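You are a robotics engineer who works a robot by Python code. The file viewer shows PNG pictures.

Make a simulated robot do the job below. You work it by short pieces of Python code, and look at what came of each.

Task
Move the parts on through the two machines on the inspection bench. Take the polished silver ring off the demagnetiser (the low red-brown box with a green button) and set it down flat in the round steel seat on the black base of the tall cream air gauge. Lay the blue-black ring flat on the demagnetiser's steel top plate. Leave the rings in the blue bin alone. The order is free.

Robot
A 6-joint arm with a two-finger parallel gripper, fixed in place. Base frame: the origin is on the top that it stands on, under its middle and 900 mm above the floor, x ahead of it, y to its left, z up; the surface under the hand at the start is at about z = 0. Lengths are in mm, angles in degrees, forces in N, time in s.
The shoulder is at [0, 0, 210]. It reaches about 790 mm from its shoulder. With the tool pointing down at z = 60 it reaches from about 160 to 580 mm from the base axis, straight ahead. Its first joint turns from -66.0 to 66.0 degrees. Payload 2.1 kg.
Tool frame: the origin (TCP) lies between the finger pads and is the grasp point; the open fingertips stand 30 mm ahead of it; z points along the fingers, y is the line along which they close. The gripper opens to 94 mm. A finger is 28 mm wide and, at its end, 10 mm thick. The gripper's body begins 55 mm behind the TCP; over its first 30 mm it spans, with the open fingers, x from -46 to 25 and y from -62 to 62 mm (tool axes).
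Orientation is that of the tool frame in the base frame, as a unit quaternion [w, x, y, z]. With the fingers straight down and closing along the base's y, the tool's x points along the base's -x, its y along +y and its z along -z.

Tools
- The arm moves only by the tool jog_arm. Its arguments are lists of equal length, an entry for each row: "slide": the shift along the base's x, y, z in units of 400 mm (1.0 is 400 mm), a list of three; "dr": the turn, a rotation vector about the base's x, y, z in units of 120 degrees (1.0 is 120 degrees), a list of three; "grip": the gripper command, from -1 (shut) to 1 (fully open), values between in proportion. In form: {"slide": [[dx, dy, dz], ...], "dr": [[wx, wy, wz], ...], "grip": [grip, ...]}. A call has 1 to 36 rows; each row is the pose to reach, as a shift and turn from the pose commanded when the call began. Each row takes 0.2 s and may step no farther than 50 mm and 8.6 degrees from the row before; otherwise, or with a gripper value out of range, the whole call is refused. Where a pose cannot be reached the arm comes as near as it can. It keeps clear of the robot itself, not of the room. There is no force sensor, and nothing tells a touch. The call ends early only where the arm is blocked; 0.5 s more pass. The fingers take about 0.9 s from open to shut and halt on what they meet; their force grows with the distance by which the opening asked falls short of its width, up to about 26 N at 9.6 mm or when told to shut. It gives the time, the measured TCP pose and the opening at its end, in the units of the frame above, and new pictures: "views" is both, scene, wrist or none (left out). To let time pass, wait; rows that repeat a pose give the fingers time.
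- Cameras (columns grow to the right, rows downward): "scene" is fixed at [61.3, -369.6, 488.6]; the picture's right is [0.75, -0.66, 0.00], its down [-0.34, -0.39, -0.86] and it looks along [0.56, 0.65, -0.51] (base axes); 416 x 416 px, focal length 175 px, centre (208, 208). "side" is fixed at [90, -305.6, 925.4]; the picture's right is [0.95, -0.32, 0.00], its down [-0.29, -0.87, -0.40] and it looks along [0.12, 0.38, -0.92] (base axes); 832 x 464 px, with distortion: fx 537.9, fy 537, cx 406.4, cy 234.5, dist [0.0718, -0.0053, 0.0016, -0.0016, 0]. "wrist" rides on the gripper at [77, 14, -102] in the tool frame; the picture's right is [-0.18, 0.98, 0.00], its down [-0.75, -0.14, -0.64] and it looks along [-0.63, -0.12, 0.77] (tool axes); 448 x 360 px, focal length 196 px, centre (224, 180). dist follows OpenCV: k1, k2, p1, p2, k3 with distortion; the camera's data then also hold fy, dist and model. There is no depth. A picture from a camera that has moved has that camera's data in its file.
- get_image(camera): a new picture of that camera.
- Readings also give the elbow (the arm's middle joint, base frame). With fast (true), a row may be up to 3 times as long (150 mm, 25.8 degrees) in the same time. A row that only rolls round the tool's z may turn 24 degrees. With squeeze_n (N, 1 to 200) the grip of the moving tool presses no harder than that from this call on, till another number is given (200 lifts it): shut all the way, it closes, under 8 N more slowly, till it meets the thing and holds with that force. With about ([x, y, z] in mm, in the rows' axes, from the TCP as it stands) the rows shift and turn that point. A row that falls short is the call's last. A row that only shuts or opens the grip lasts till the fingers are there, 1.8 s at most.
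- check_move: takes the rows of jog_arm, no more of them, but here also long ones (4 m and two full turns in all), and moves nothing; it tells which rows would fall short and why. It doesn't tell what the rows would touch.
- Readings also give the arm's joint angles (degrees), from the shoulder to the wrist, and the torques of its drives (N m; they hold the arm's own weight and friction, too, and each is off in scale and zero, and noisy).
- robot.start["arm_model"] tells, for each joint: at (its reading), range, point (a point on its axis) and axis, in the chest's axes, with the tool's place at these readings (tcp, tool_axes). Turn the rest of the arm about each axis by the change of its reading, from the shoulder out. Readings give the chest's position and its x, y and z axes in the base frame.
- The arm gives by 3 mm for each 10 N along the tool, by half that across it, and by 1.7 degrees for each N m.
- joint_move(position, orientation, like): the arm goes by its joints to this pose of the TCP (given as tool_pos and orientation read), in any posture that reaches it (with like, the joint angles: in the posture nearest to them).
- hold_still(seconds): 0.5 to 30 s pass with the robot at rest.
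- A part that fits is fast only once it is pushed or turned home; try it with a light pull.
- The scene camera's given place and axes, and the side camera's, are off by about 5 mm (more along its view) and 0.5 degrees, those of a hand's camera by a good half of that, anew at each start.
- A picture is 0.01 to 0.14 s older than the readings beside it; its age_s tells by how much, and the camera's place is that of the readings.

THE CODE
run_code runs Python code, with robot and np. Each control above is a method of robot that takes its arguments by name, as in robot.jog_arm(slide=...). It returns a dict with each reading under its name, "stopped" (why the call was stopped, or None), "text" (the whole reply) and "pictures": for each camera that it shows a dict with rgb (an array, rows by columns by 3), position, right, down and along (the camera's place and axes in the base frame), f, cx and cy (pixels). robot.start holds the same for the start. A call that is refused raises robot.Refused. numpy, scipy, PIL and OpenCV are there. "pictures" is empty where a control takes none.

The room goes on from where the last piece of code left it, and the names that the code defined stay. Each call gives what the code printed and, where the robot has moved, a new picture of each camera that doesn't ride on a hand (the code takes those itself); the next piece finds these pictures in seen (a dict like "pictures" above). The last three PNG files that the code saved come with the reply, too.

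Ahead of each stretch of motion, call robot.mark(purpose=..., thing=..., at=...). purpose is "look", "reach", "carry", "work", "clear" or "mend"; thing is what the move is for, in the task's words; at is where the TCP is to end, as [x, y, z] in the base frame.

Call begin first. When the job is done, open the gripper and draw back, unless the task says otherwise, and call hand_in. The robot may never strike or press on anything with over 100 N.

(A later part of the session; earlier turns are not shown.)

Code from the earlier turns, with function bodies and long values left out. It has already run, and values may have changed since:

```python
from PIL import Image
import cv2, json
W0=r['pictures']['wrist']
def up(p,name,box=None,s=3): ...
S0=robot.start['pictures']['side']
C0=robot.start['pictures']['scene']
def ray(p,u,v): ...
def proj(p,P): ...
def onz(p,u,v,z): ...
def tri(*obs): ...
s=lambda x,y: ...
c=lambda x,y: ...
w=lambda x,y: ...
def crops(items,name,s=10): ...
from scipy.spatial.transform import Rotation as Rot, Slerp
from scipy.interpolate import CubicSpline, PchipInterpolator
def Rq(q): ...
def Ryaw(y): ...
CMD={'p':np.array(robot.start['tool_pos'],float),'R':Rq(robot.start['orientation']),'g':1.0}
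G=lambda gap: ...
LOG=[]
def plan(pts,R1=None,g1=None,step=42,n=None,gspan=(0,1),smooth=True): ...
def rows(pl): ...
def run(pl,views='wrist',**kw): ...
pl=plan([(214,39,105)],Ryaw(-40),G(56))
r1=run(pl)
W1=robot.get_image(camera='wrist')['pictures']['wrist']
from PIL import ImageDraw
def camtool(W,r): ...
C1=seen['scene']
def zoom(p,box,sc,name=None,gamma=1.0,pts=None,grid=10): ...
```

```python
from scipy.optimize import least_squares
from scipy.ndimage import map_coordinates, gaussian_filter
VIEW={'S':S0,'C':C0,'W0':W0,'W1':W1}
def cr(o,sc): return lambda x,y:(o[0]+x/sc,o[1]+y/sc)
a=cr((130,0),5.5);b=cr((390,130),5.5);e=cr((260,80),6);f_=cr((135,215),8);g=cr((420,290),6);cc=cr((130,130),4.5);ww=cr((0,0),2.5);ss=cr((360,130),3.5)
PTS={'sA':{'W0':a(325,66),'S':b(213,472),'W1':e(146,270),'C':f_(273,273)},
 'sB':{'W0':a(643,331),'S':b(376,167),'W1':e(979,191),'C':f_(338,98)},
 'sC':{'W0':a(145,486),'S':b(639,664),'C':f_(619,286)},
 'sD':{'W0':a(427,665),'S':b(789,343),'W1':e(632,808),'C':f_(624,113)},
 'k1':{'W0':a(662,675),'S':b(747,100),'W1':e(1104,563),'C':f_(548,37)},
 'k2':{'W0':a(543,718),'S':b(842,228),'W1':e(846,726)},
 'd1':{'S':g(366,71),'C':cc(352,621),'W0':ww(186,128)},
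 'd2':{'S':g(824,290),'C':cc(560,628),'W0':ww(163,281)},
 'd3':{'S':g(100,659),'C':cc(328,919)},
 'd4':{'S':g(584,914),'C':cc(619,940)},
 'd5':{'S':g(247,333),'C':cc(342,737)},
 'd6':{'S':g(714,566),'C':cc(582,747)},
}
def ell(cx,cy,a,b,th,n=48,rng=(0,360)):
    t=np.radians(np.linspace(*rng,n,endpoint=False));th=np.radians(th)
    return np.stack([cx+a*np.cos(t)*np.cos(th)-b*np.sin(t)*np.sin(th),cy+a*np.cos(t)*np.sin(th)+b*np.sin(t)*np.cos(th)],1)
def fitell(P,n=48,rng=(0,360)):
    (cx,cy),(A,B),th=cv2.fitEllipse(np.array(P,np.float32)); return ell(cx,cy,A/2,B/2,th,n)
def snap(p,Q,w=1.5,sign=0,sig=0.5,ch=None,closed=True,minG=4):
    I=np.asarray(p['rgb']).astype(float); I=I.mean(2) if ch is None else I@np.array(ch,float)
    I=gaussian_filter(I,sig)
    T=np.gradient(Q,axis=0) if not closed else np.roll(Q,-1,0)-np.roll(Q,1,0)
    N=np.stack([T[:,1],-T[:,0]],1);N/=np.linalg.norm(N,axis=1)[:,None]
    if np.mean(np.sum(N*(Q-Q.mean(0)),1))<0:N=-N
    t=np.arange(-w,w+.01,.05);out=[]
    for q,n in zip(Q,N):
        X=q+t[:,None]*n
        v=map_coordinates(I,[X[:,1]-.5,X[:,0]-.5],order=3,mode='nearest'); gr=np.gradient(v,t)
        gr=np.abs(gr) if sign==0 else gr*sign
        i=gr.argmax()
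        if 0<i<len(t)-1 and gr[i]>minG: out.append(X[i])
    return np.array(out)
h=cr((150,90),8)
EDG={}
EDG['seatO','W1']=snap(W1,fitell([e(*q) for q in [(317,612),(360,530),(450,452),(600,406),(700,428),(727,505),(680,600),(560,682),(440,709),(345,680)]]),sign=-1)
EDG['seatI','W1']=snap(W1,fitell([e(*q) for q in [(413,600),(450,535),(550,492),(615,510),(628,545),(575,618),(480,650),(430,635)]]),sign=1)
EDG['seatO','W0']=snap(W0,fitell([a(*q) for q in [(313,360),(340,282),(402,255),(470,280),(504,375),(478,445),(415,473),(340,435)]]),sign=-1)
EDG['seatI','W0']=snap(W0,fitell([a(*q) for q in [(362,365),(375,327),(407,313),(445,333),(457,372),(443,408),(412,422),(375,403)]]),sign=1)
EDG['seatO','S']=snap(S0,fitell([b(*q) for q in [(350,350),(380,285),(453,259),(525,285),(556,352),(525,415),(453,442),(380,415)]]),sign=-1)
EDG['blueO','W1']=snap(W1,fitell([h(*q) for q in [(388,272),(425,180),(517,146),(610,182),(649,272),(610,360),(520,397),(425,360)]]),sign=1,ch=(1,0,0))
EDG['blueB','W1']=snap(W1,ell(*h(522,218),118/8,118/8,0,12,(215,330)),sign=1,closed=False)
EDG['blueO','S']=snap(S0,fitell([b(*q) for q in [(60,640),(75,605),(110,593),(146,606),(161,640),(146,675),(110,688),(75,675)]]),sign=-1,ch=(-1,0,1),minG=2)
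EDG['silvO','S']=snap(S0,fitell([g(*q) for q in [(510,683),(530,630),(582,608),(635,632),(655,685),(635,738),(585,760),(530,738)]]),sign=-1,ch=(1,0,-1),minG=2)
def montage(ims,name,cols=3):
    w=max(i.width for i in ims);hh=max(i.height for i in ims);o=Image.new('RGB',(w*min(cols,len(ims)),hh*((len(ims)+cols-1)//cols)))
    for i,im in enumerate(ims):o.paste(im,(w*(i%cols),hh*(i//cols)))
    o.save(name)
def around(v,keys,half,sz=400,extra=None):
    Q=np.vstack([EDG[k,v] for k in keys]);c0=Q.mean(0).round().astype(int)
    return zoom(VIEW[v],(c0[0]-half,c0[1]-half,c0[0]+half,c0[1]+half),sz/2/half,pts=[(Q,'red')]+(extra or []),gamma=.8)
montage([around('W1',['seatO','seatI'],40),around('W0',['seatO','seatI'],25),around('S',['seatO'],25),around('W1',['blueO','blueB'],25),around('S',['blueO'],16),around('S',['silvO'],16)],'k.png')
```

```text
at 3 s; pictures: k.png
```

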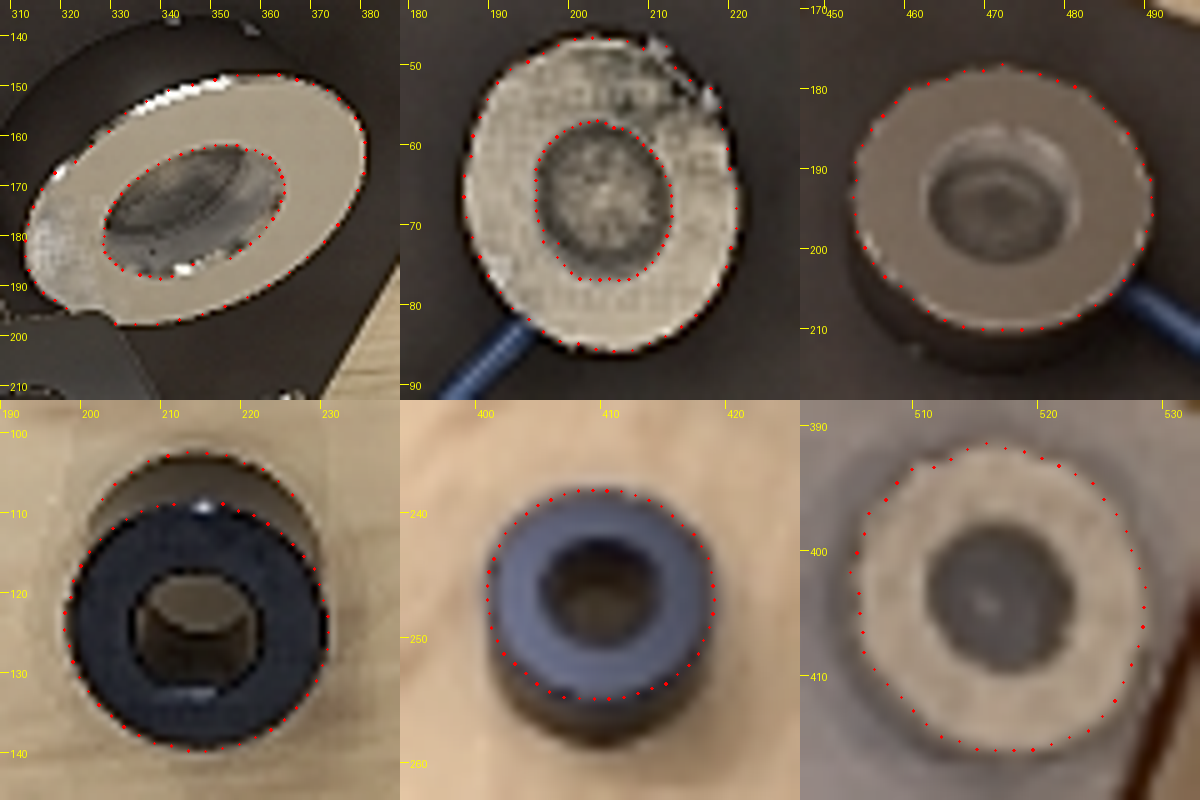

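```python
def adj(p,d):
    A=np.stack([p['right'],p['down'],p['along']],1)
    U,_,Vt=np.linalg.svd(A);A=U@Vt
    q=dict(p);q['position']=np.array(p['position'])+A@d[:3]
    B=A@Rot.from_rotvec(d[3:],degrees=True).as_matrix()
    q['right'],q['down'],q['along']=B.T;return q
def rays(p,Q):
    Q=np.array(Q,float).reshape(-1,2);fx=p['f'];fy=p.get('fy',fx)
    if 'dist' in p:
        K=np.array([[fx,0,p['cx']],[0,fy,p['cy']],[0,0,1.]]);xy=cv2.undistortPoints(Q[:,None],K,np.array(p['dist'],float))[:,0]
    else: xy=(Q-[p['cx'],p['cy']])/fx
    return xy[:,:1]*p['right']+xy[:,1:]*p['down']+p['along']
def circ_res(p,Q,c,r):
    D=rays(p,Q);X=p['position']+D*((c[2]-p['position'][2])/D[:,2])[:,None]
    v=X[:,:2]-c[:2];th=np.arctan2(v[:,1],v[:,0])
    f=lambda t:proj(p,np.stack([c[0]+r*np.cos(t),c[1]+r*np.sin(t),c[2]+0*t],1))
    A=f(th);T=f(th+1e-3)-A;T/=np.linalg.norm(T,axis=1)[:,None]
    return (Q-A)[:,0]*T[:,1]-(Q-A)[:,1]*T[:,0]
def circ(c,r,n=72):
    t=np.linspace(0,2*np.pi,n,endpoint=False);return np.stack([c[0]+r*np.cos(t),c[1]+r*np.sin(t),c[2]+0*t],1)
PAR={'eS':np.zeros(6),'eC':np.zeros(6),'eW':np.zeros(6),'nW0':np.zeros(6),'nW1':np.zeros(6),
 'seat':np.array([347,84,55.]),'seatR':np.array([34,18.]),'blue':np.array([214,39,20.]),'blueR':np.array([16.]),'tab':np.array([0.]),
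 'silv':np.array([266,-277,120.]),'silvR':np.array([17.]),'zs':np.array([30.]),'zd':np.array([98.])}
for k,o in PTS.items(): PAR[k]=tri(*[(VIEW[v],*q) for v,q in o.items()])[0][:2]
def cams(P):
    out={}
    for v in VIEW:
        out[v]=adj(VIEW[v],P['e'+v]) if v in 'SC' else adj(VIEW[v],P['eW']+P['n'+v])
    return out
def cdef(P,k):
    if k=='seatO':return P['seat'],P['seatR'][0]
    if k=='seatI':return P['seat'],P['seatR'][1]
    if k=='blueO':return P['blue'],P['blueR'][0]
    if k=='blueB':return np.r_[P['blue'][:2],P['tab']],P['blueR'][0]
    if k=='silvO':return P['silv'],P['silvR'][0]
    if k=='silvB':return np.r_[P['silv'][:2],P['zd']],P['silvR'][0]
    if k=='silvI':return P['silv'],P['silvR'][1]
CEN=[('seat','C',f_(420,152),.5),('blue','C',f_(229,397),.7),('silv','C',cc(560,805),.5)]
EXTRA=[]
def resid(P,verbose=False):
    K=cams(P);R=[]
    R+= [P['eS']/[4,4,8,.4,.4,.4],P['eC']/[4,4,8,.4,.4,.4],P['eW']/[2.2,2.2,4,.25,.25,.25],P['tab']/1.5]
    for v in VIEW:
        if v[0]=='W':R.append(P['n'+v]/[.6,.6,.6,.1,.1,.1])
    for k,o in PTS.items():
        X=np.r_[P[k],P[{'s':'zs','k':'tab','d':'zd'}[k[0]]]]
        for v,q in o.items():
            d=proj(K[v],X)[0]-q;R.append(d/.5)
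            if verbose and np.abs(d).max()>.8:print(k,v,d.round(2))
    for (k,v),Q in EDG.items():
        d=circ_res(K[v],Q,*cdef(P,k));R.append(d/.3/np.sqrt(max(len(d)/8,1)))
        if verbose:print(k,v,len(d),d.mean().round(2),d.std().round(2))
    for k,v,q,sg in CEN:R.append((proj(K[v],P[k])[0]-q)/sg)
    for fn in EXTRA:R.append(np.atleast_1d(fn(P,K)))
    return np.concatenate(R)
def solve(show=('eS','eC','eW','seat','seatR','blue','blueR','tab','silv','silvR','zs','zd')):
    ks=list(PAR);n=np.cumsum([0]+[len(PAR[k]) for k in ks])
    un=lambda x:{k:x[n[i]:n[i+1]] for i,k in enumerate(ks)}
    o=least_squares(lambda x:resid(un(x)),np.concatenate([PAR[k] for k in ks]).astype(float),loss='soft_l1',f_scale=2)
    PAR.update(un(o.x));sd=un(np.sqrt(np.diag(np.linalg.pinv(o.jac.T@o.jac))))
    resid(PAR,True);print('cost',o.cost)
    for k in show:print(k,PAR[k].round(2),'+-',sd[k].round(2))
solve()
print({k:PAR[k].round(1) for k in PTS})
```

```text
sC C [-0.81  0.33]
sD W1 [0.11 0.81]
seatO W1 46 0.03 0.42
seatI W1 44 -0.21 0.36
seatO W0 48 0.0 0.4
seatI W0 48 0.35 0.29
seatO S 48 -0.05 0.2
blueO W1 46 -0.08 0.12
blueB W1 12 0.03 0.1
blueO S 48 0.09 0.11
silvO S 48 -0.0 0.25
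cost 51.97640909566696
eS [-0.33  1.62  1.69 -0.23  0.18 -0.1 ] +- [3.13 3.17 4.57 0.2  0.19 0.22]
eC [ 0.01  3.76 -1.87 -0.27  0.06  0.2 ] +- [2.67 2.87 3.67 0.24 0.22 0.29]
eW [ 3.37 -0.14 -3.33  0.05  0.38  0.19] +- [1.77 1.6  1.68 0.18 0.21 0.17]
seat [350.91  87.27  44.7 ] +- [1.89 1.91 1.45]
seatR [33.9  17.76] +- [0.17 0.14]
blue [212.69  33.7   18.6 ] +- [1.78 1.86 1.45]
blueR [16.68] +- [0.14]
tab [0.25] +- [1.39]
silv [ 268.62 -279.62  111.87] +- [2.3  2.61 3.72]
silvR [16.51] +- [0.19]
zs [23.2] +- [1.6]
zd [87.31] +- [1.86]
{'sA': array([265. ,  79.6]), 'sB': array([358.1, 172.8]), 'sC': array([374.3, -29.5]), 'sD': array([467. ,  64.2]), 'k1': array([501.8, 168.5]), 'k2': array([513.2, 109.7]), 'd1': array([ 280.4, -118.7]), 'd2': array([ 371.8, -208.6]), 'd3': array([ 163.1, -236.5]), 'd4': array([ 253.7, -326.7]), 'd5': array([ 225.7, -173.5]), 'd6': array([ 316.5, -263.3])}
at 3 s; pictures: none, as the robot has not moved
```

```python
montage([zoom(W0,(130,130,190,190),8,gamma=.7),zoom(W0,(265,110,325,170),8,gamma=.7),zoom(W1,(150,125,210,185),8,gamma=.7),zoom(W1,(235,118,295,178),8,gamma=.7)],'k.png',2)
A0=np.array([[-0.1843,0.9829,0.001],[-0.7545,-0.1408,-0.6411],[-0.63,-0.119,0.7674]])
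WT=dict(position=np.array([77.3,14.,-101.7]),right=A0[0],down=A0[1],along=A0[2],f=195.6,cx=224.,cy=180.)
for nm,cam in (('nom',WT),('fit',adj(WT,PAR['eW']))):
    print(nm,cam['position'].round(1))
    for gap in (93.9,56.4):
        print(gap,proj(cam,[[14,-gap/2,30],[-14,-gap/2,30],[14,gap/2,30],[-14,gap/2,30]]).round(1).tolist())
```

```text
nom [  77.3   14.  -101.7]
93.9 [[160.5, 142.9], [173.3, 171.8], [287.1, 121.0], [286.4, 154.5]]
56.4 [[184.2, 138.8], [194.7, 168.5], [260.2, 125.7], [262.5, 158.1]]
fit [  78.9   17.7 -104.2]
93.9 [[156.0, 144.2], [169.0, 172.4], [279.3, 122.7], [279.4, 155.2]]
56.4 [[179.2, 140.2], [189.9, 169.2], [253.2, 127.3], [256.2, 158.8]]
at 3 s; pictures: k.png
```

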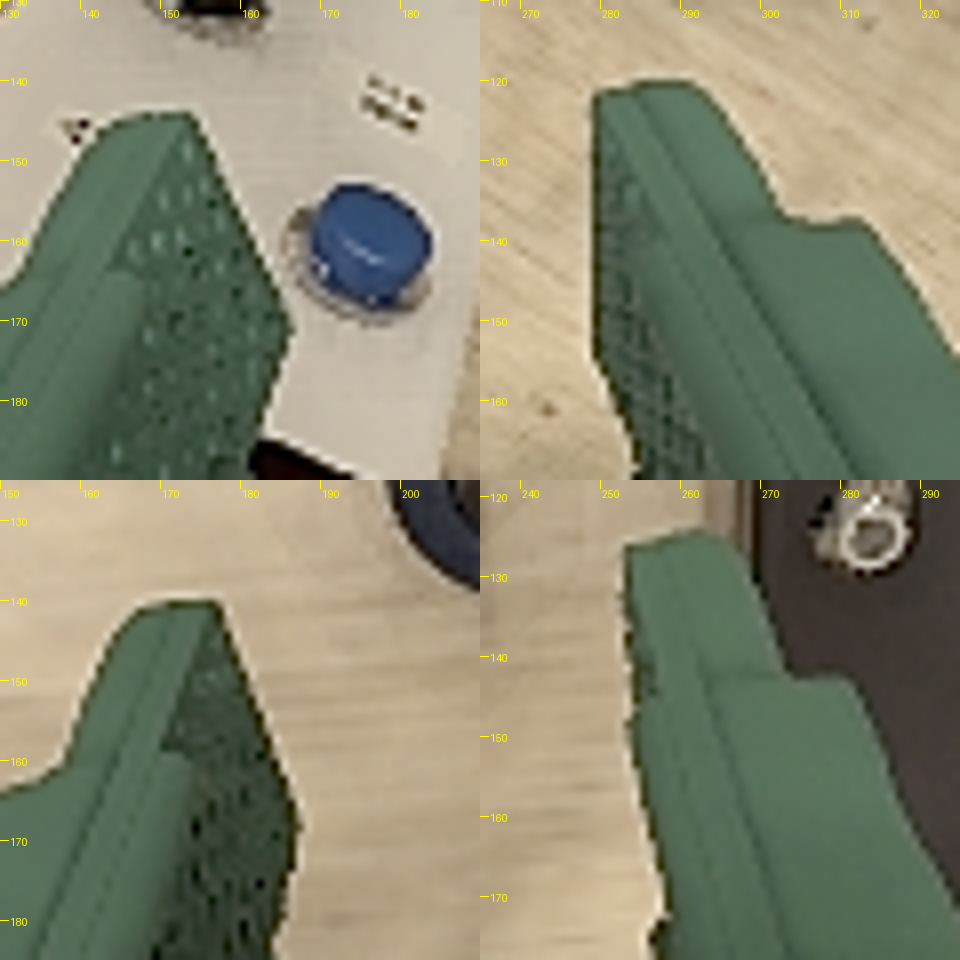

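```python
PAR['fing']=np.array([14.,30.,0.]);PAR['nT']=np.zeros(6)
FO=[(93.9,1,-1,(153.8,144.0)),(93.9,-1,-1,(166.6,171.3)),(93.9,1,1,(278.9,121.5)),(93.9,-1,1,(278.9,154.4)),(56.4,1,-1,(177.1,139.9)),(56.4,-1,-1,(187.6,168.1)),(56.4,1,1,(252.9,126.3))]
def fingres(P,K):
    cam=adj(WT,P['eW']+P['nT']);w_,z_,d_=P['fing']
    R=[(P['fing']-[14,30,0])/[.7,.7,.5],P['nT']/[.3,.3,.3,.05,.05,.05]]
    for gap,sx,sy,q in FO:R.append((proj(cam,[sx*w_,sy*(gap/2+d_),z_])[0]-q)/.5)
    return np.concatenate(R)
EXTRA[:]=[fingres]
solve(('eS','eC','eW','seat','seatR','blue','blueR','tab','silv','silvR','zs','zd','fing','nW0','nW1'))
print(fingres(PAR,None).round(1)); print(adj(WT,PAR['eW'])['position'])
```

```text
sC C [-0.8   0.34]
sD W1 [0.11 0.81]
seatO W1 46 0.03 0.42
seatI W1 44 -0.21 0.36
seatO W0 48 -0.0 0.41
seatI W0 48 0.35 0.29
seatO S 48 -0.05 0.2
blueO W1 46 -0.08 0.12
blueB W1 12 0.03 0.1
blueO S 48 0.09 0.1
silvO S 48 -0.0 0.25
cost 54.366628258652966
eS [ 0.19  1.37  2.47 -0.22  0.22 -0.14] +- [3.08 3.09 3.97 0.19 0.19 0.19]
eC [ 0.63  3.45 -0.8  -0.27  0.07  0.16] +- [2.44 2.73 3.05 0.23 0.21 0.28]
eW [ 4.42  0.29 -2.48  0.01  0.38  0.15] +- [0.62 0.68 1.22 0.16 0.18 0.12]
seat [352.25  87.49  44.43] +- [1.06 0.91 1.23]
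seatR [33.89 17.76] +- [0.17 0.13]
blue [214.09  33.82  18.36] +- [0.85 0.91 1.28]
blueR [16.68] +- [0.13]
tab [0.03] +- [1.26]
silv [ 269.98 -279.36  111.74] +- [1.56 1.82 3.63]
silvR [16.51] +- [0.19]
zs [22.94] +- [1.44]
zd [87.18] +- [1.69]
fing [13.71 29.96  0.51] +- [0.2  0.66 0.33]
nW0 [-0.14 -0.05 -0.17  0.03 -0.05 -0.03] +- [0.56 0.58 0.58 0.09 0.09 0.09]
nW1 [ 0.26 -0.03  0.01 -0.02  0.1   0.05] +- [0.58 0.56 0.56 0.09 0.1  0.09]
[-0.4 -0.1  1.   0.1  0.1  0.1 -0.   0.1  0.  -0.2 -0.6  0.3  0.5 -0.
  0.8  0.3 -0.7 -0.2 -0.5  0.4  0.3 -0.5  0.3]
[  77.83055706   18.59816694 -103.78820717]
at 3 s; pictures: none, as the robot has not moved
```

```python
def add_grip(pl,g,n=1):
    pl=dict(pl)
    pl['pos']=np.vstack([pl['pos']]+[pl['pos'][-1]]*n);pl['rv']=np.vstack([pl['rv']]+[pl['rv'][-1]]*n);pl['grip']=np.r_[pl['grip'],[g]*n];return pl
OFF=np.array([0.4,2.0,-0.2])   # measured minus commanded
T=np.array([214.1,33.8,34.5])
pl=plan([T-OFF+[0,0,40],T-OFF],step=22)
pl=add_grip(pl,CMD['g']);pl=add_grip(pl,-1)
print(pl['pos'].round(1))
robot.mark(purpose='reach',thing='blue-black ring',at=T.tolist())
r2=run(pl)
W2=robot.get_image(camera='wrist')['pictures']['wrist']
up(W2,'w.png',None,2.5)
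```

```text
[[213.9  37.1  96.3]
 [213.8  34.3  78.9]
 [213.7  32.7  61.2]
 [213.7  31.9  43.6]
 [213.7  31.8  34.7]
 [213.7  31.8  34.7]
 [213.7  31.8  34.7]]
t: 5.7
tool_pos: [213.1, 32.1, 34.7]
orientation: [-0.002, 0.343, 0.939, -0.002]
finger_gap: 0.0
joint angles: [-8.5, 3.8, 0.0, 156.5, 0.0, 90.3, 48.7]
joint torques: [0.76, -3.24, 0.46, -3.56, 0.02, -0.02, 0.0]
elbow: [14.8, 3.2, 455.9]
joints allow a turn about the tool's z of: [120.0, -220.0]
chest position: [-0.6, 0.5, 209.6]
chest axes: [[1.0, 0.0, 0.0], [0.0, 1.0, 0.0], [0.0, 0.0, 1.0]]
stopped None cmd [213.7  31.8  34.7]
at 6 s; pictures: scene, side, w.png
```

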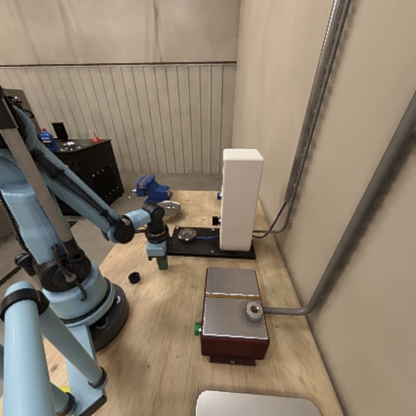

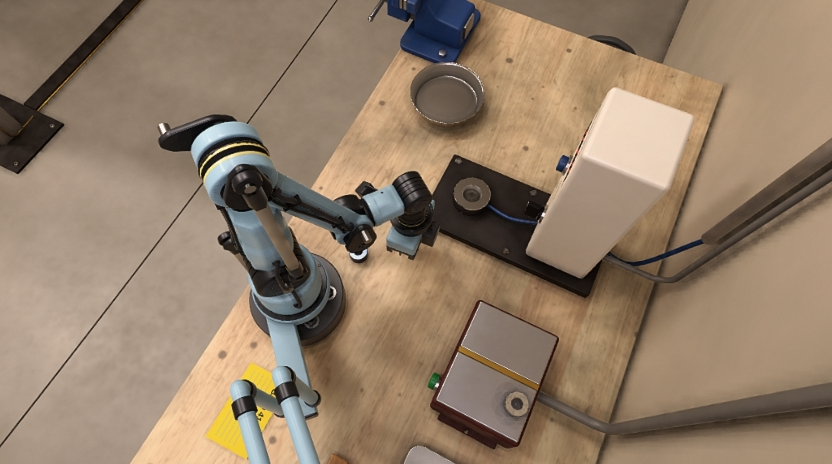

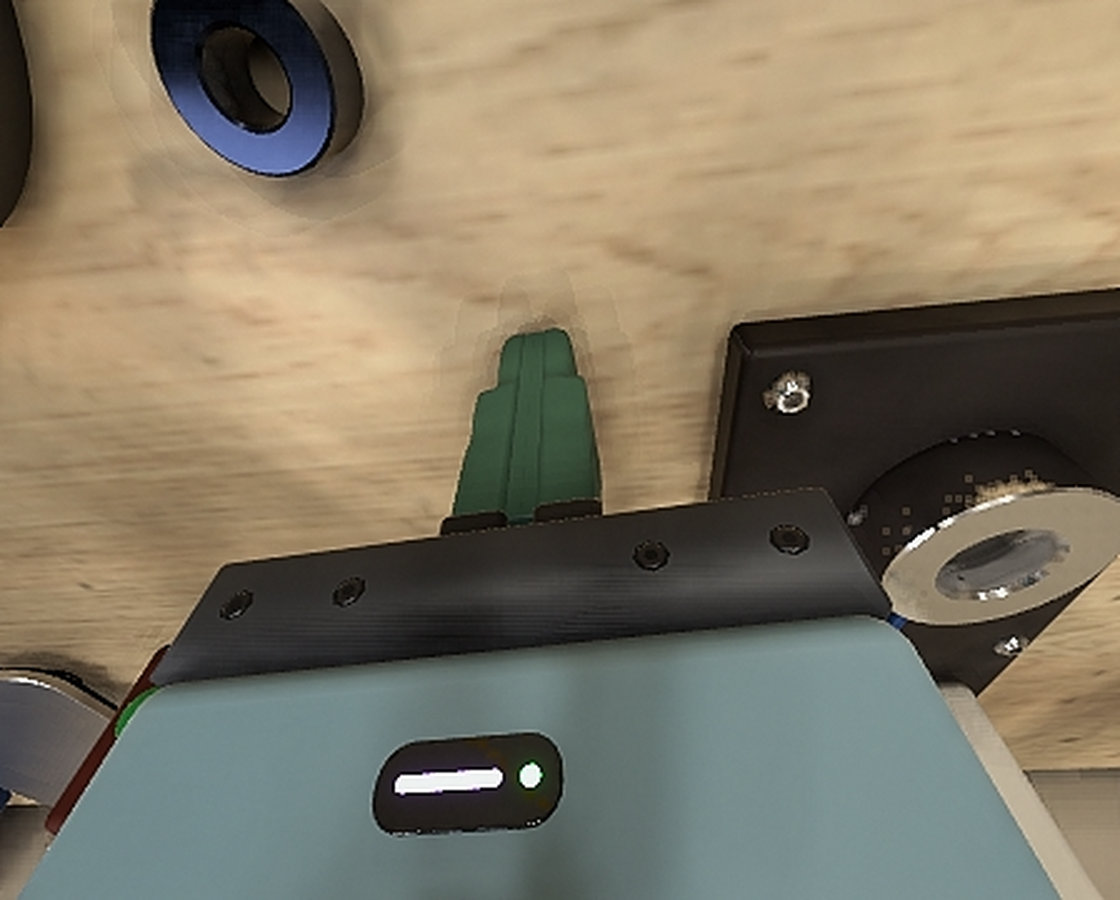

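```python
S2=seen['side'];C2=seen['scene']
montage([zoom(W2,(40,0,170,90),6,gamma=.7),zoom(S2,(300,215,430,305),6,gamma=.8),zoom(C2,(80,235,210,325),6,gamma=.8),zoom(W2,(290,130,448,280),3.6,gamma=.8)],'k.png',2)
K=cams(PAR);W2a=adj(W2,PAR['eW'])
print(onz(W2a,243/2.5,78/2.5,18.4),onz(K['S'],359,254,18.4),onz(K['C'],134,276,18.4))
print(camtool(W2,r2))
print(robot.start['arm_model'])
```

```text
[123.40607518  54.38061508  18.4       ] [122.55338188  49.03509491  18.4       ] [122.46806597  55.13492345  18.4       ]
(array([  76.64,   14.86, -100.1 ]), [array([-0.1855,  0.9826, -0.0014]), array([-0.7539, -0.1432, -0.6411]), array([-0.6302, -0.1178,  0.7674])])
{'at': [-18.18, 14.31, 0.0, 60.32, -0.03, 89.92, 18.18], 'range': [[-64.0, 64.0], [-52.0, 84.0], [0.0, 0.0], [28.0, 167.0], [-164.0, 164.0], [-115.0, 115.0], [-172.0, 172.0]], 'point': [[0.0, 0.0, -110.0], [0.0, 0.0, 0.0], [17.6, 5.8, 72.7], [58.7, 19.3, 242.2], [265.1, 87.0, 366.0], [360.1, 118.2, 366.0], [360.2, 118.2, 305.0]], 'axis': [[0.0, 0.0, -1.0], [0.0, 0.0, 0.0], [0.0, 0.0, 0.0], [0.0, 0.0, 0.0], [0.9501, 0.312, 0.0], [-0.312, 0.9501, -0.0006], [0.0015, -0.0001, -1.0]], 'slides': [False, False, False, False, False, False, False], 'tcp': [360.4, 118.2, 170.0], 'tool_axes': [[-1.0, 0.0001, -0.0015], [0.0001, 1.0, -0.0001], [0.0015, -0.0001, -1.0]]}
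at 6 s; pictures: k.png
```

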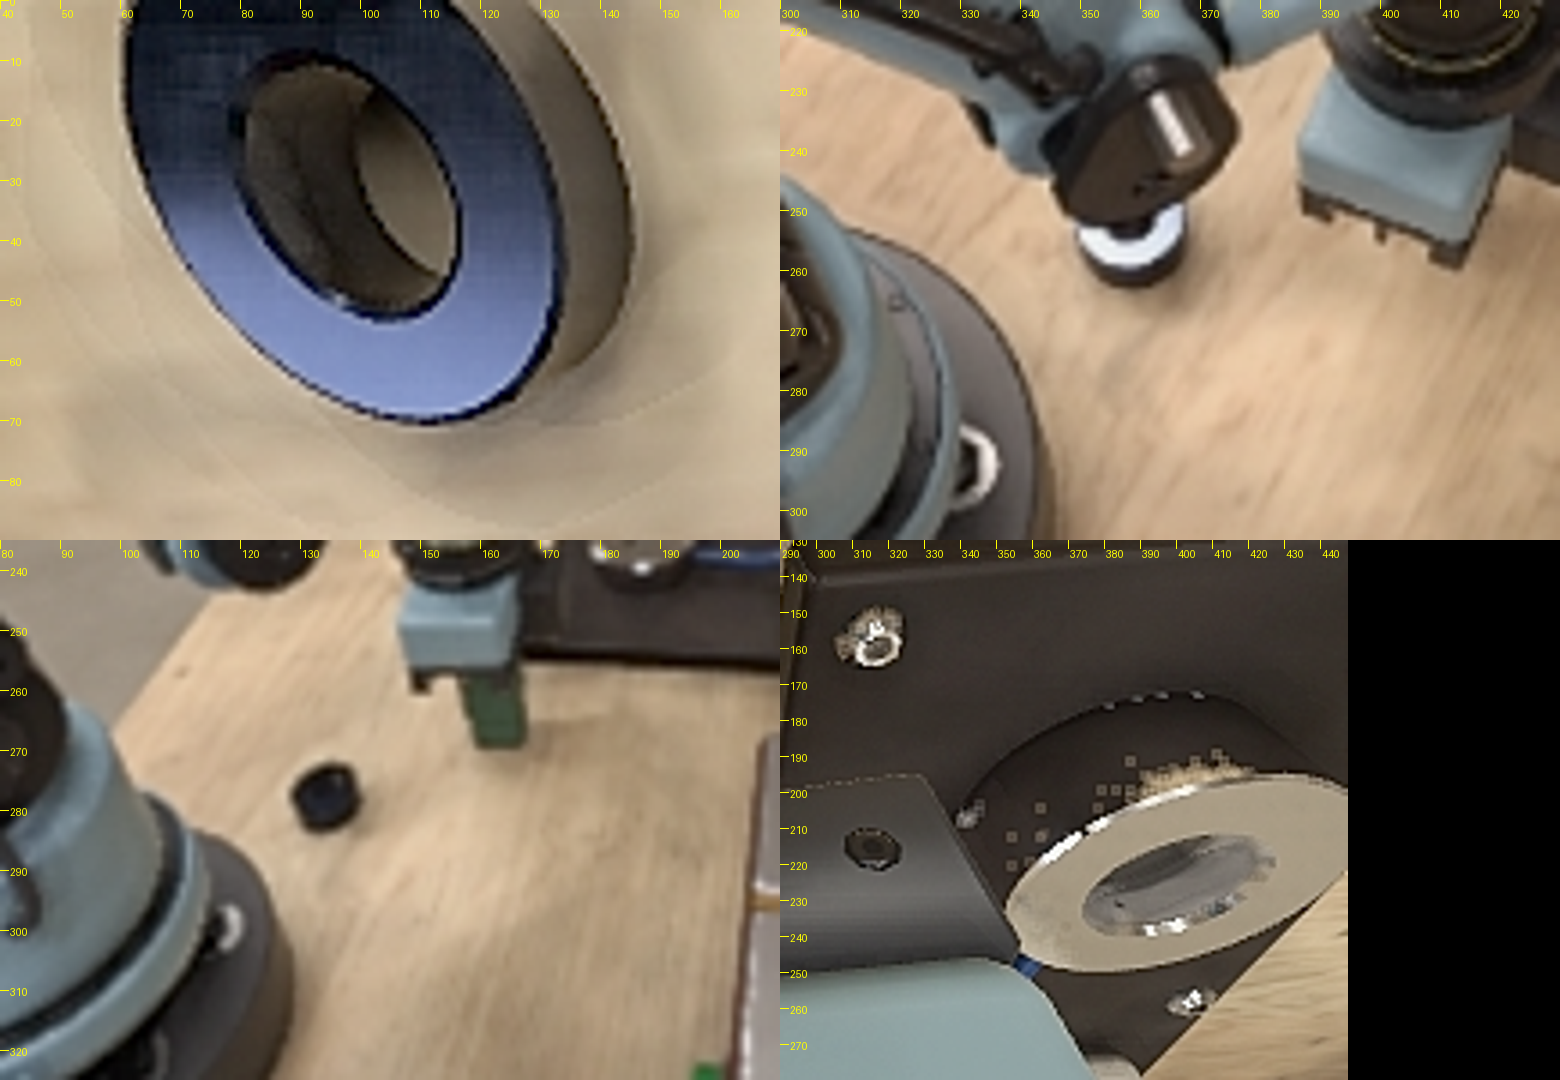

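```python
VIEW['W2']=W2;PAR['nW2']=np.zeros(6);PAR['blue2']=np.array([123.4,54.4])
m=cr((40,0),6);n_=cr((290,130),3.6)
EDG['b2O','W2']=snap(W2,fitell([m(*q) for q in [(122,60),(135,170),(200,300),(300,390),(420,423),(520,380),(567,270),(545,140),(470,15)]],60),w=2,sign=1,ch=(1,0,0))
EDG['b2O','W2']=EDG['b2O','W2'][(EDG['b2O','W2'][:,1]>2)&((EDG['b2O','W2'][:,0]<122)&(EDG['b2O','W2'][:,1]>40)|(EDG['b2O','W2'][:,0]<80))]
EDG['b2B','W2']=snap(W2,CubicSpline(np.arange(5),[m(*q) for q in [(550,15),(600,100),(630,190),(632,270),(600,340)]])(np.linspace(0,4,12)),w=2,sign=1,closed=False)
EDG['seatO','W2']=snap(W2,fitell([n_(x-780,y-540) for x,y in [(1006,920),(1040,862),(1130,808),(1260,774),(1340,785),(1340,880),(1230,948),(1100,972),(1030,955)]],60),w=2,sign=-1)
Q=EDG['seatO','W2'];EDG['seatO','W2']=Q[(Q[:,0]<445)&~((Q[:,1]<202)&(Q[:,0]<422))]
PTS['sA']['W2']=n_(877-780,648-540);PTS['sD']['W2']=n_(1192-780,1001-540)
_cdef=cdef
def cdef(P,k):
    if k=='b2O':return np.r_[P['blue2'],P['blue'][2]],P['blueR'][0]
    if k=='b2B':return np.r_[P['blue2'],P['tab']],P['blueR'][0]
    return _cdef(P,k)
solve(('eW','seat','seatR','blue','blue2','blueR','tab','silv','zd','nW2'))
montage([around('W2',['b2O','b2B'],55),around('W2',['seatO'],55)],'k.png')
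def Rtilt(yaw,th): return Ryaw(yaw)*Rot.from_euler('y',th,degrees=True)
B2=PAR['blue2'];bear=np.degrees(np.arctan2(B2[1],B2[0]))
print(Rtilt(0,20).as_matrix().round(2))
def chk(p,R):
    rv=(R*CMD['R'].inv()).as_rotvec(degrees=True)
    return robot.check_move(slide=[((np.array(p)-CMD['p'])/400).tolist()],dr=[(rv/120).tolist()],grip=[G(66)])['text']
for yaw in (bear,0,-20):
  for th in (10,15,20,24):
    R=Rtilt(yaw,th);z=R.apply([0,0,1]);tip=np.r_[B2,3+14*np.sin(np.radians(th))]
    print(round(yaw),th,(tip-30*z).round(1),chk(tip-30*z,R))
```

```text
sA C [0.82 0.06]
sA W2 [-0.12 -0.84]
sD W2 [0.93 0.82]
seatO W1 46 0.03 0.43
seatI W1 44 -0.21 0.36
seatO W0 48 0.01 0.41
seatI W0 48 0.35 0.29
seatO S 48 -0.04 0.21
blueO W1 46 -0.1 0.13
blueB W1 12 0.04 0.11
blueO S 48 0.09 0.11
silvO S 48 -0.0 0.25
b2O W2 25 -0.0 0.23
b2B W2 12 -0.01 0.18
seatO W2 44 -0.02 0.81
cost 87.33794142308537
eW [ 4.48  0.34 -2.98 -0.03  0.36  0.12] +- [0.56 0.63 1.19 0.13 0.16 0.12]
seat [352.8   87.32  43.87] +- [0.98 0.79 1.21]
seatR [33.99 17.81] +- [0.15 0.13]
blue [214.16  33.44  17.87] +- [0.74 0.8  1.2 ]
blue2 [123.25  54.07] +- [0.88 0.84]
blueR [16.71] +- [0.12]
tab [-0.69] +- [1.23]
silv [ 270.18 -280.49  111.26] +- [1.51 1.64 3.63]
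zd [86.61] +- [1.66]
nW2 [-0.18  0.1  -0.61 -0.01  0.02 -0.01] +- [0.5  0.48 0.57 0.09 0.09 0.09]
[[-0.94  0.   -0.34]
 [ 0.    1.    0.  ]
 [ 0.34  0.   -0.94]]
24 10 [128.   56.2  35. ] every row is in reach
24 15 [130.4  57.2  35.6] every row is in reach
24 20 [132.7  58.2  36. ] every row is in reach
24 24 [134.4  59.   36.1] every row is in reach
0 10 [128.5  54.1  35. ] every row is in reach
0 15 [131.   54.1  35.6] every row is in reach
0 20 [133.5  54.1  36. ] every row is in reach
0 24 [135.5  54.1  36.1] every row is in reach
-20 10 [128.1  52.3  35. ] would fall short: row 1 (row 1: the arm would meet the robot's body; short by 8.0 mm and 2.0 degrees; no clear posture reaches the last pose from here; it does with the tool turned by [-14.0, 5.0, 3.0] degrees about the base axes)
-20 15 [130.6  51.4  35.6] every row is in reach
-20 20 [132.9  50.6  36. ] every row is in reach
-20 24 [134.7  49.9  36.1] every row is in reach
at 6 s; pictures: scene, side, k.png
```

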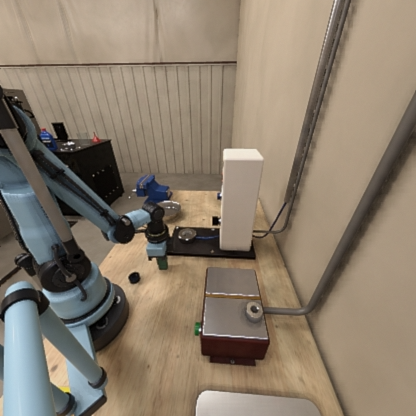

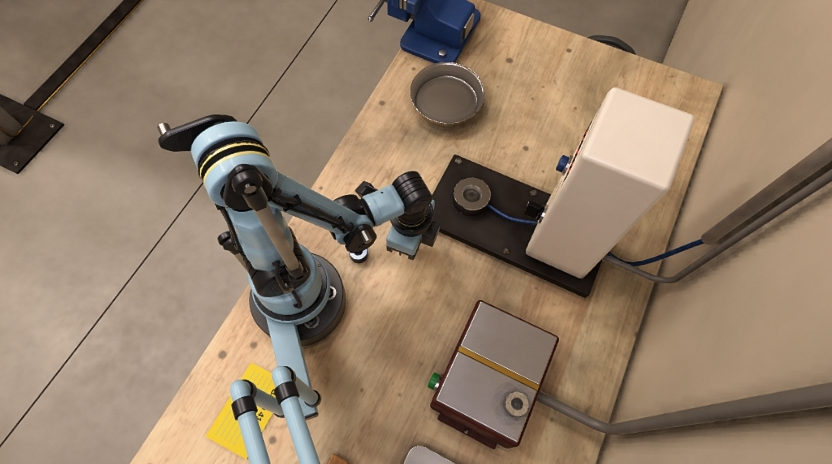

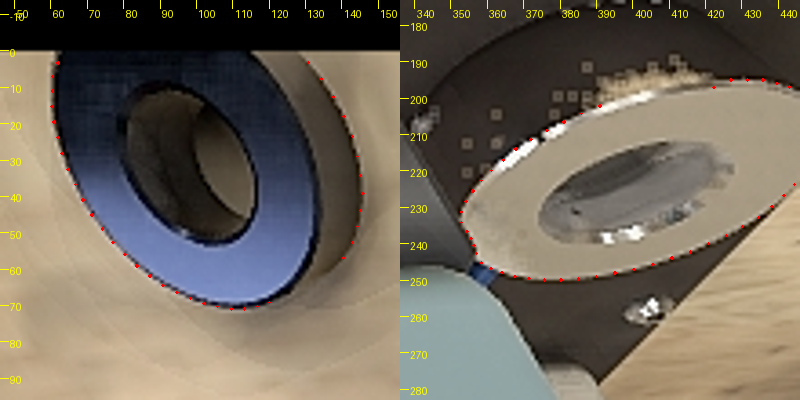

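```python
RB=Rtilt(bear,20);zt=RB.apply([0,0,1]);er=np.r_[B2/np.linalg.norm(B2),0]
TB=np.r_[B2,8.0]-1.5*er-30*zt
pl=plan([(203,58,66),TB+32*er+[0,0,32],TB],RB,G(70),n=13,gspan=(0,.45))
print(pl['pos'].round(1)); 
ck=robot.check_move(**rows(pl))['text'];print(ck)
if 'every row is in reach' in ck:
    robot.mark(purpose='mend',thing='blue-black ring',at=TB.round(1).tolist())
    r3=run(pl)
    W3=robot.get_image(camera='wrist')['pictures']['wrist']
    up(W3,'w.png',None,2.5)
```

```text
[[213.1  33.1  36.3]
 [211.1  36.9  40.6]
 [207.1  42.4  46.5]
 [200.8  48.4  52.4]
 [192.7  53.8  56.7]
 [183.2  58.1  58.9]
 [172.9  61.   58.9]
 [162.6  62.5  56.8]
 [152.7  62.6  52.8]
 [143.8  61.4  47.3]
 [136.9  59.7  41.8]
 [132.7  58.2  37.7]
 [131.3  57.6  36.2]]
every row is in reach
t: 8.7
tool_pos: [131.1, 56.8, 37.0]
orientation: [-0.17, -0.202, 0.964, -0.033]
finger_gap: 69.9
joint angles: [-23.5, 7.5, 0.0, 162.0, 0.2, 109.9, -0.1]
joint torques: [0.73, -3.57, 0.43, -2.81, -0.03, 0.35, 0.0]
elbow: [27.6, 16.0, 456.5]
joints allow a turn about the tool's z of: [170.0, -170.0]
chest position: [-0.6, 0.5, 209.6]
chest axes: [[1.0, 0.0, 0.0], [0.0, 1.0, 0.0], [0.0, 0.0, 1.0]]
stopped None cmd [131.3  57.6  36.2]
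at 9 s; pictures: scene, side, w.png
```

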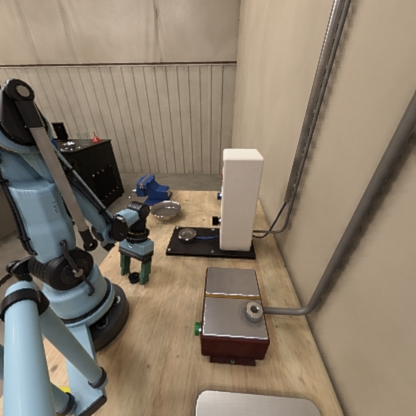

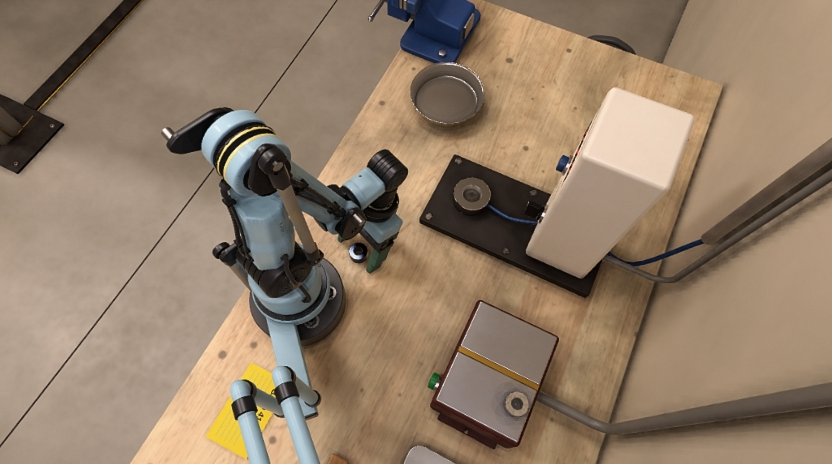

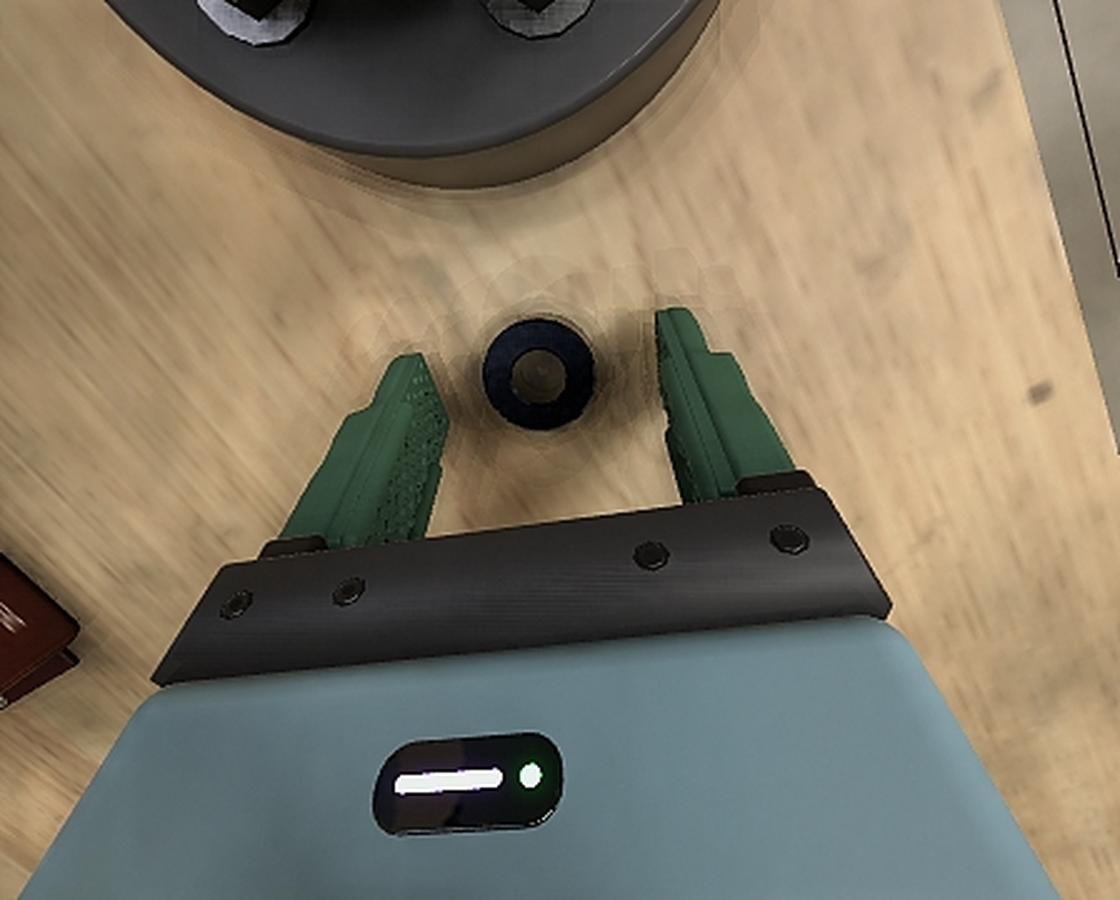

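```python
VIEW['W3']=W3;PAR['nW3']=np.zeros(6)
EDG['b2O','W3']=snap(W3,ell(539/2.5,374/2.5,22.5,22.3,0),w=2,sign=1,ch=(1,0,0))
solve(('eW','seat','blue','blue2','blueR','tab','nW3'))
K=cams(PAR)
def toolpose(W):  # tool pose from a (corrected) wrist camera
    cam=adj(WT,PAR['eW']+PAR['nT'])
    At=np.stack([cam['right'],cam['down'],cam['along']],1);Ab=np.stack([W['right'],W['down'],W['along']],1)
    R=Ab@At.T;return W['position']-R@cam['position'],R
p,R=toolpose(K['W3']);print(p.round(1))
print('ring top in tool',(R.T@(np.r_[PAR['blue2'],PAR['blue'][2]]-p)).round(1),'bottom',(R.T@(np.r_[PAR['blue2'],PAR['tab']]-p)).round(1))
for v in ('W0','W1','W2'):print(v,toolpose(K[v])[0].round(1))
montage([around('W3',['b2O'],70,700),zoom(seen['scene'],(105,240,165,300),11.6)],'k.png')
```

```text
sA C [0.81 0.06]
sA W2 [-0.08 -0.82]
sC C [-0.8   0.38]
sD W2 [0.93 0.82]
seatO W1 46 0.04 0.42
seatI W1 44 -0.22 0.36
seatO W0 48 0.02 0.41
seatI W0 48 0.35 0.29
seatO S 48 -0.04 0.21
blueO W1 46 -0.06 0.14
blueB W1 12 0.06 0.11
blueO S 48 0.12 0.12
silvO S 48 -0.0 0.25
b2O W2 25 -0.01 0.23
b2B W2 12 -0.02 0.18
seatO W2 44 -0.03 0.79
b2O W3 48 -0.02 0.31
cost 92.9787097300385
eW [ 4.35  0.73 -3.13 -0.01  0.36  0.09] +- [0.56 0.61 1.08 0.13 0.16 0.11]
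seat [352.97  86.97  43.7 ] +- [0.93 0.74 1.2 ]
blue [214.08  32.83  17.57] +- [0.67 0.67 1.2 ]
blue2 [122.42  53.35] +- [0.64 0.59]
blueR [16.81] +- [0.1]
tab [-1.1] +- [1.21]
nW3 [ 0.11  0.53  0.19 -0.03  0.01  0.  ] +- [0.5  0.56 0.54 0.1  0.1  0.1 ]
[131.9  58.3  36.3]
ring top in tool [ 3.7 -0.8 21.2] bottom [-2.6 -0.8 38.8]
W0 [360.  119.2 380.4]
W1 [214.   40.5 104.5]
W2 [213.4  32.2  33.8]
at 9 s; pictures: k.png
```

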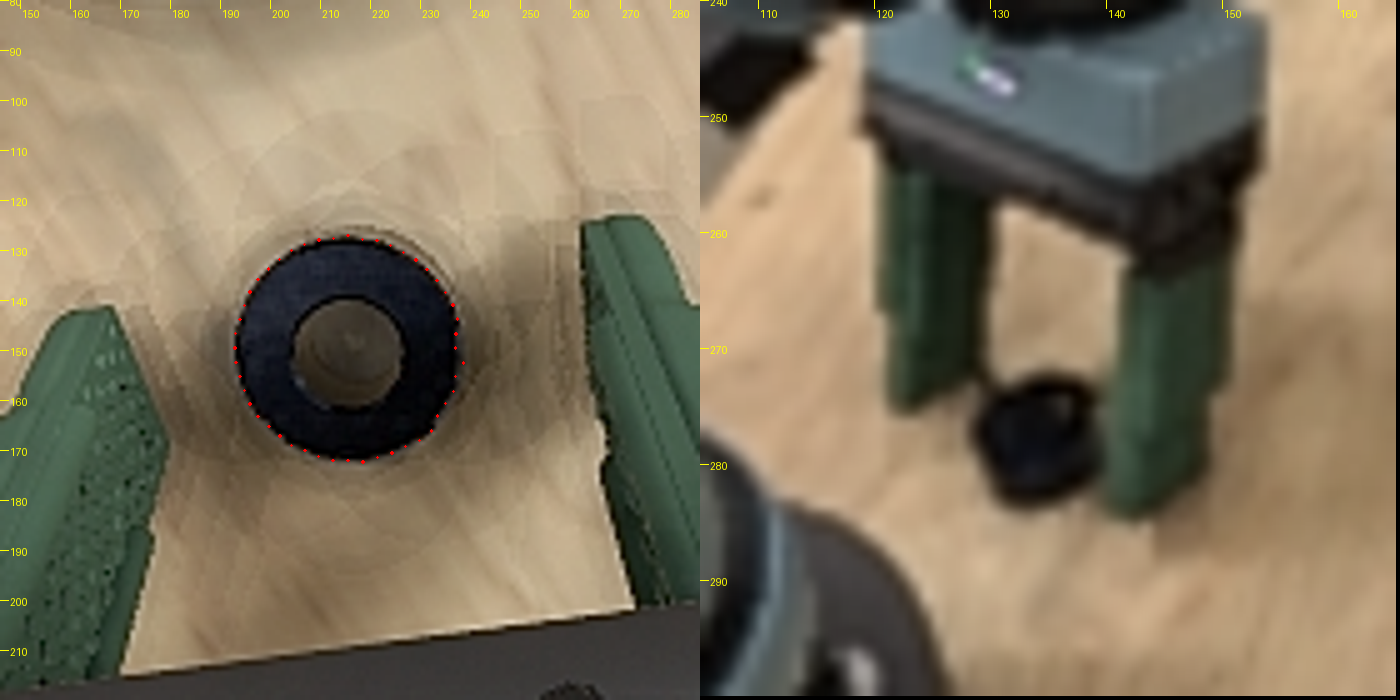

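```python
def griponly(g,**kw):
    r=robot.jog_arm(slide=[[0,0,0]],dr=[[0,0,0]],grip=[g],views='none',**kw);CMD['g']=g
    print(r['text'],r['stopped']);LOG.append(r);return r
robot.mark(purpose='mend',thing='blue-black ring',at=TB.round(1).tolist())
r4=griponly(-1,squeeze_n=12)
W4=robot.get_image(camera='wrist')['pictures']['wrist']
up(W4,'w.png',None,2.5)
```

```text
t: 11.3
tool_pos: [131.6, 57.3, 37.0]
orientation: [-0.171, -0.201, 0.964, -0.035]
finger_gap: 33.6
joint angles: [-23.7, 7.7, 0.0, 162.0, 0.1, 110.1, 0.1]
joint torques: [0.28, -3.16, 0.47, -2.8, 0.0, 0.4, 0.1]
elbow: [31.8, 15.0, 459.2]
joints allow a turn about the tool's z of: [170.0, -170.0]
chest position: [-0.6, 0.5, 209.6]
chest axes: [[1.0, 0.0, 0.0], [0.0, 1.0, 0.0], [0.0, 0.0, 1.0]] None
at 11 s; pictures: scene, side, w.png
```

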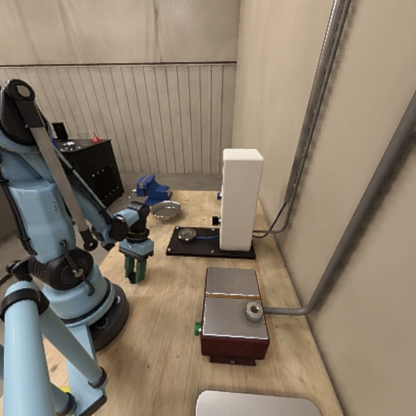

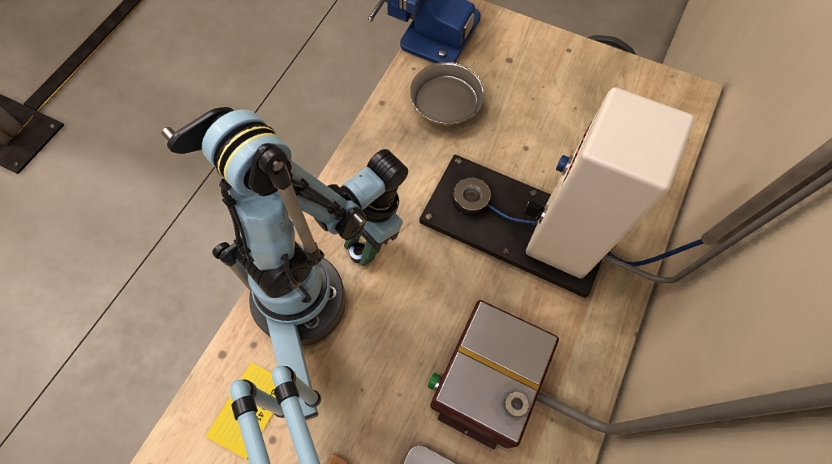

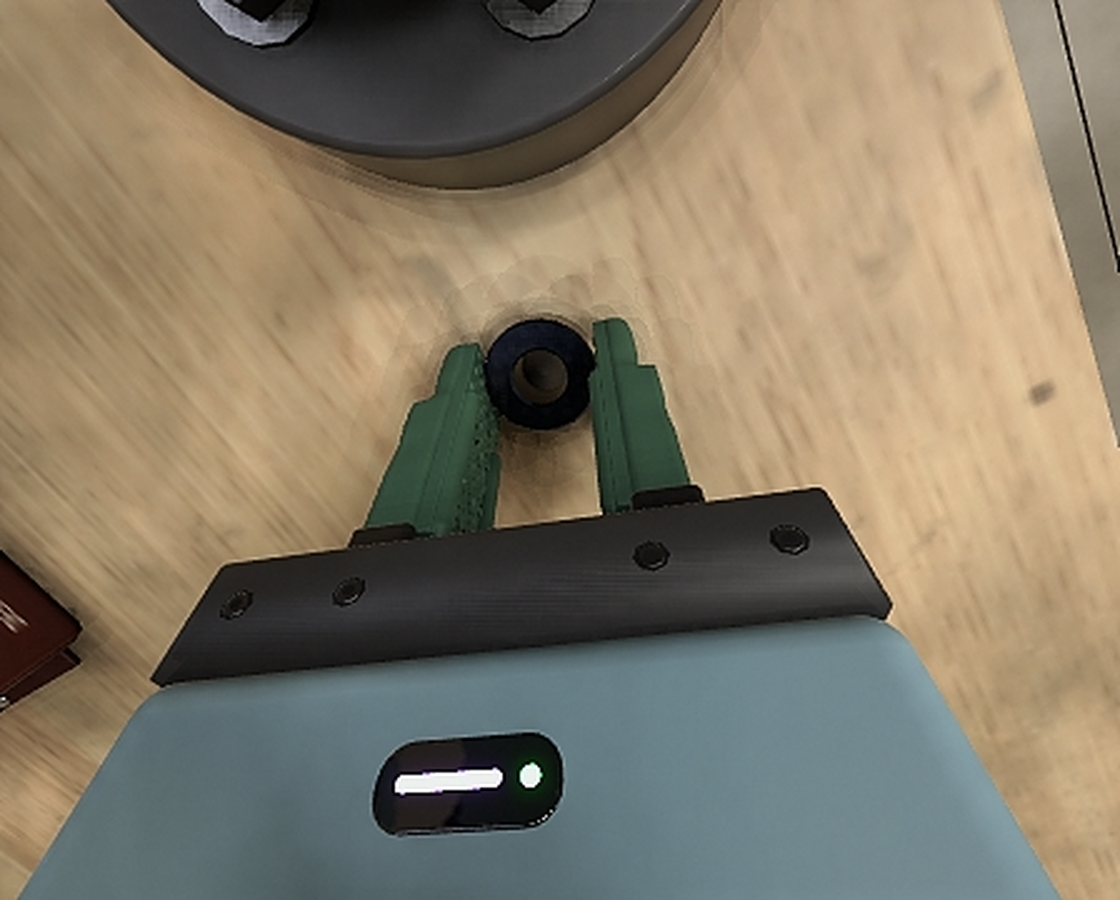

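```python
RP=Rtilt(-40,20)
ringB_t=np.array([-2.6,0,38.8])
spot=np.array([294,-195,87.])
TP=spot-RP.apply(ringB_t);print(TP)
H=TP+[0,0,24]
pl=plan([(138,58,110),(212,-25,178),(285,-180,182),H],RP,step=38)
print(pl['pos'].round(0))
ck=robot.check_move(**rows(pl))['text'];print(ck)
if 'every row is in reach' in ck:
    robot.mark(purpose='carry',thing='blue-black ring',at=TP.round(1).tolist())
    r5=run(pl)
    W5=robot.get_image(camera='wrist')['pictures']['wrist']
    up(W5,'w.png',None,2.5)
```

```text
[ 302.29410165 -201.95957763  124.34932606]
[[ 132.   57.   44.]
 [ 136.   55.   65.]
 [ 145.   47.   94.]
 [ 162.   28.  122.]
 [ 181.    3.  142.]
 [ 201.  -26.  156.]
 [ 220.  -57.  166.]
 [ 239.  -89.  172.]
 [ 257. -122.  175.]
 [ 274. -155.  173.]
 [ 289. -182.  165.]
 [ 299. -198.  154.]
 [ 302. -202.  148.]]
every row is in reach
t: 14.3
tool_pos: [301.6, -202.9, 147.4]
orientation: [-0.166, 0.334, 0.926, 0.06]
finger_gap: 33.6
joint angles: [34.7, 24.8, 0.0, 115.1, 1.9, 110.2, 5.4]
joint torques: [1.16, -8.42, 0.51, -5.92, -0.06, 0.39, 0.0]
elbow: [85.9, -59.7, 436.7]
joints allow a turn about the tool's z of: [160.0, -170.0]
chest position: [-0.6, 0.5, 209.6]
chest axes: [[1.0, 0.0, 0.0], [0.0, 1.0, 0.0], [0.0, 0.0, 1.0]]
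stopped None cmd [ 302.3 -202.   148.3]
at 14 s; pictures: scene, side, w.png
```

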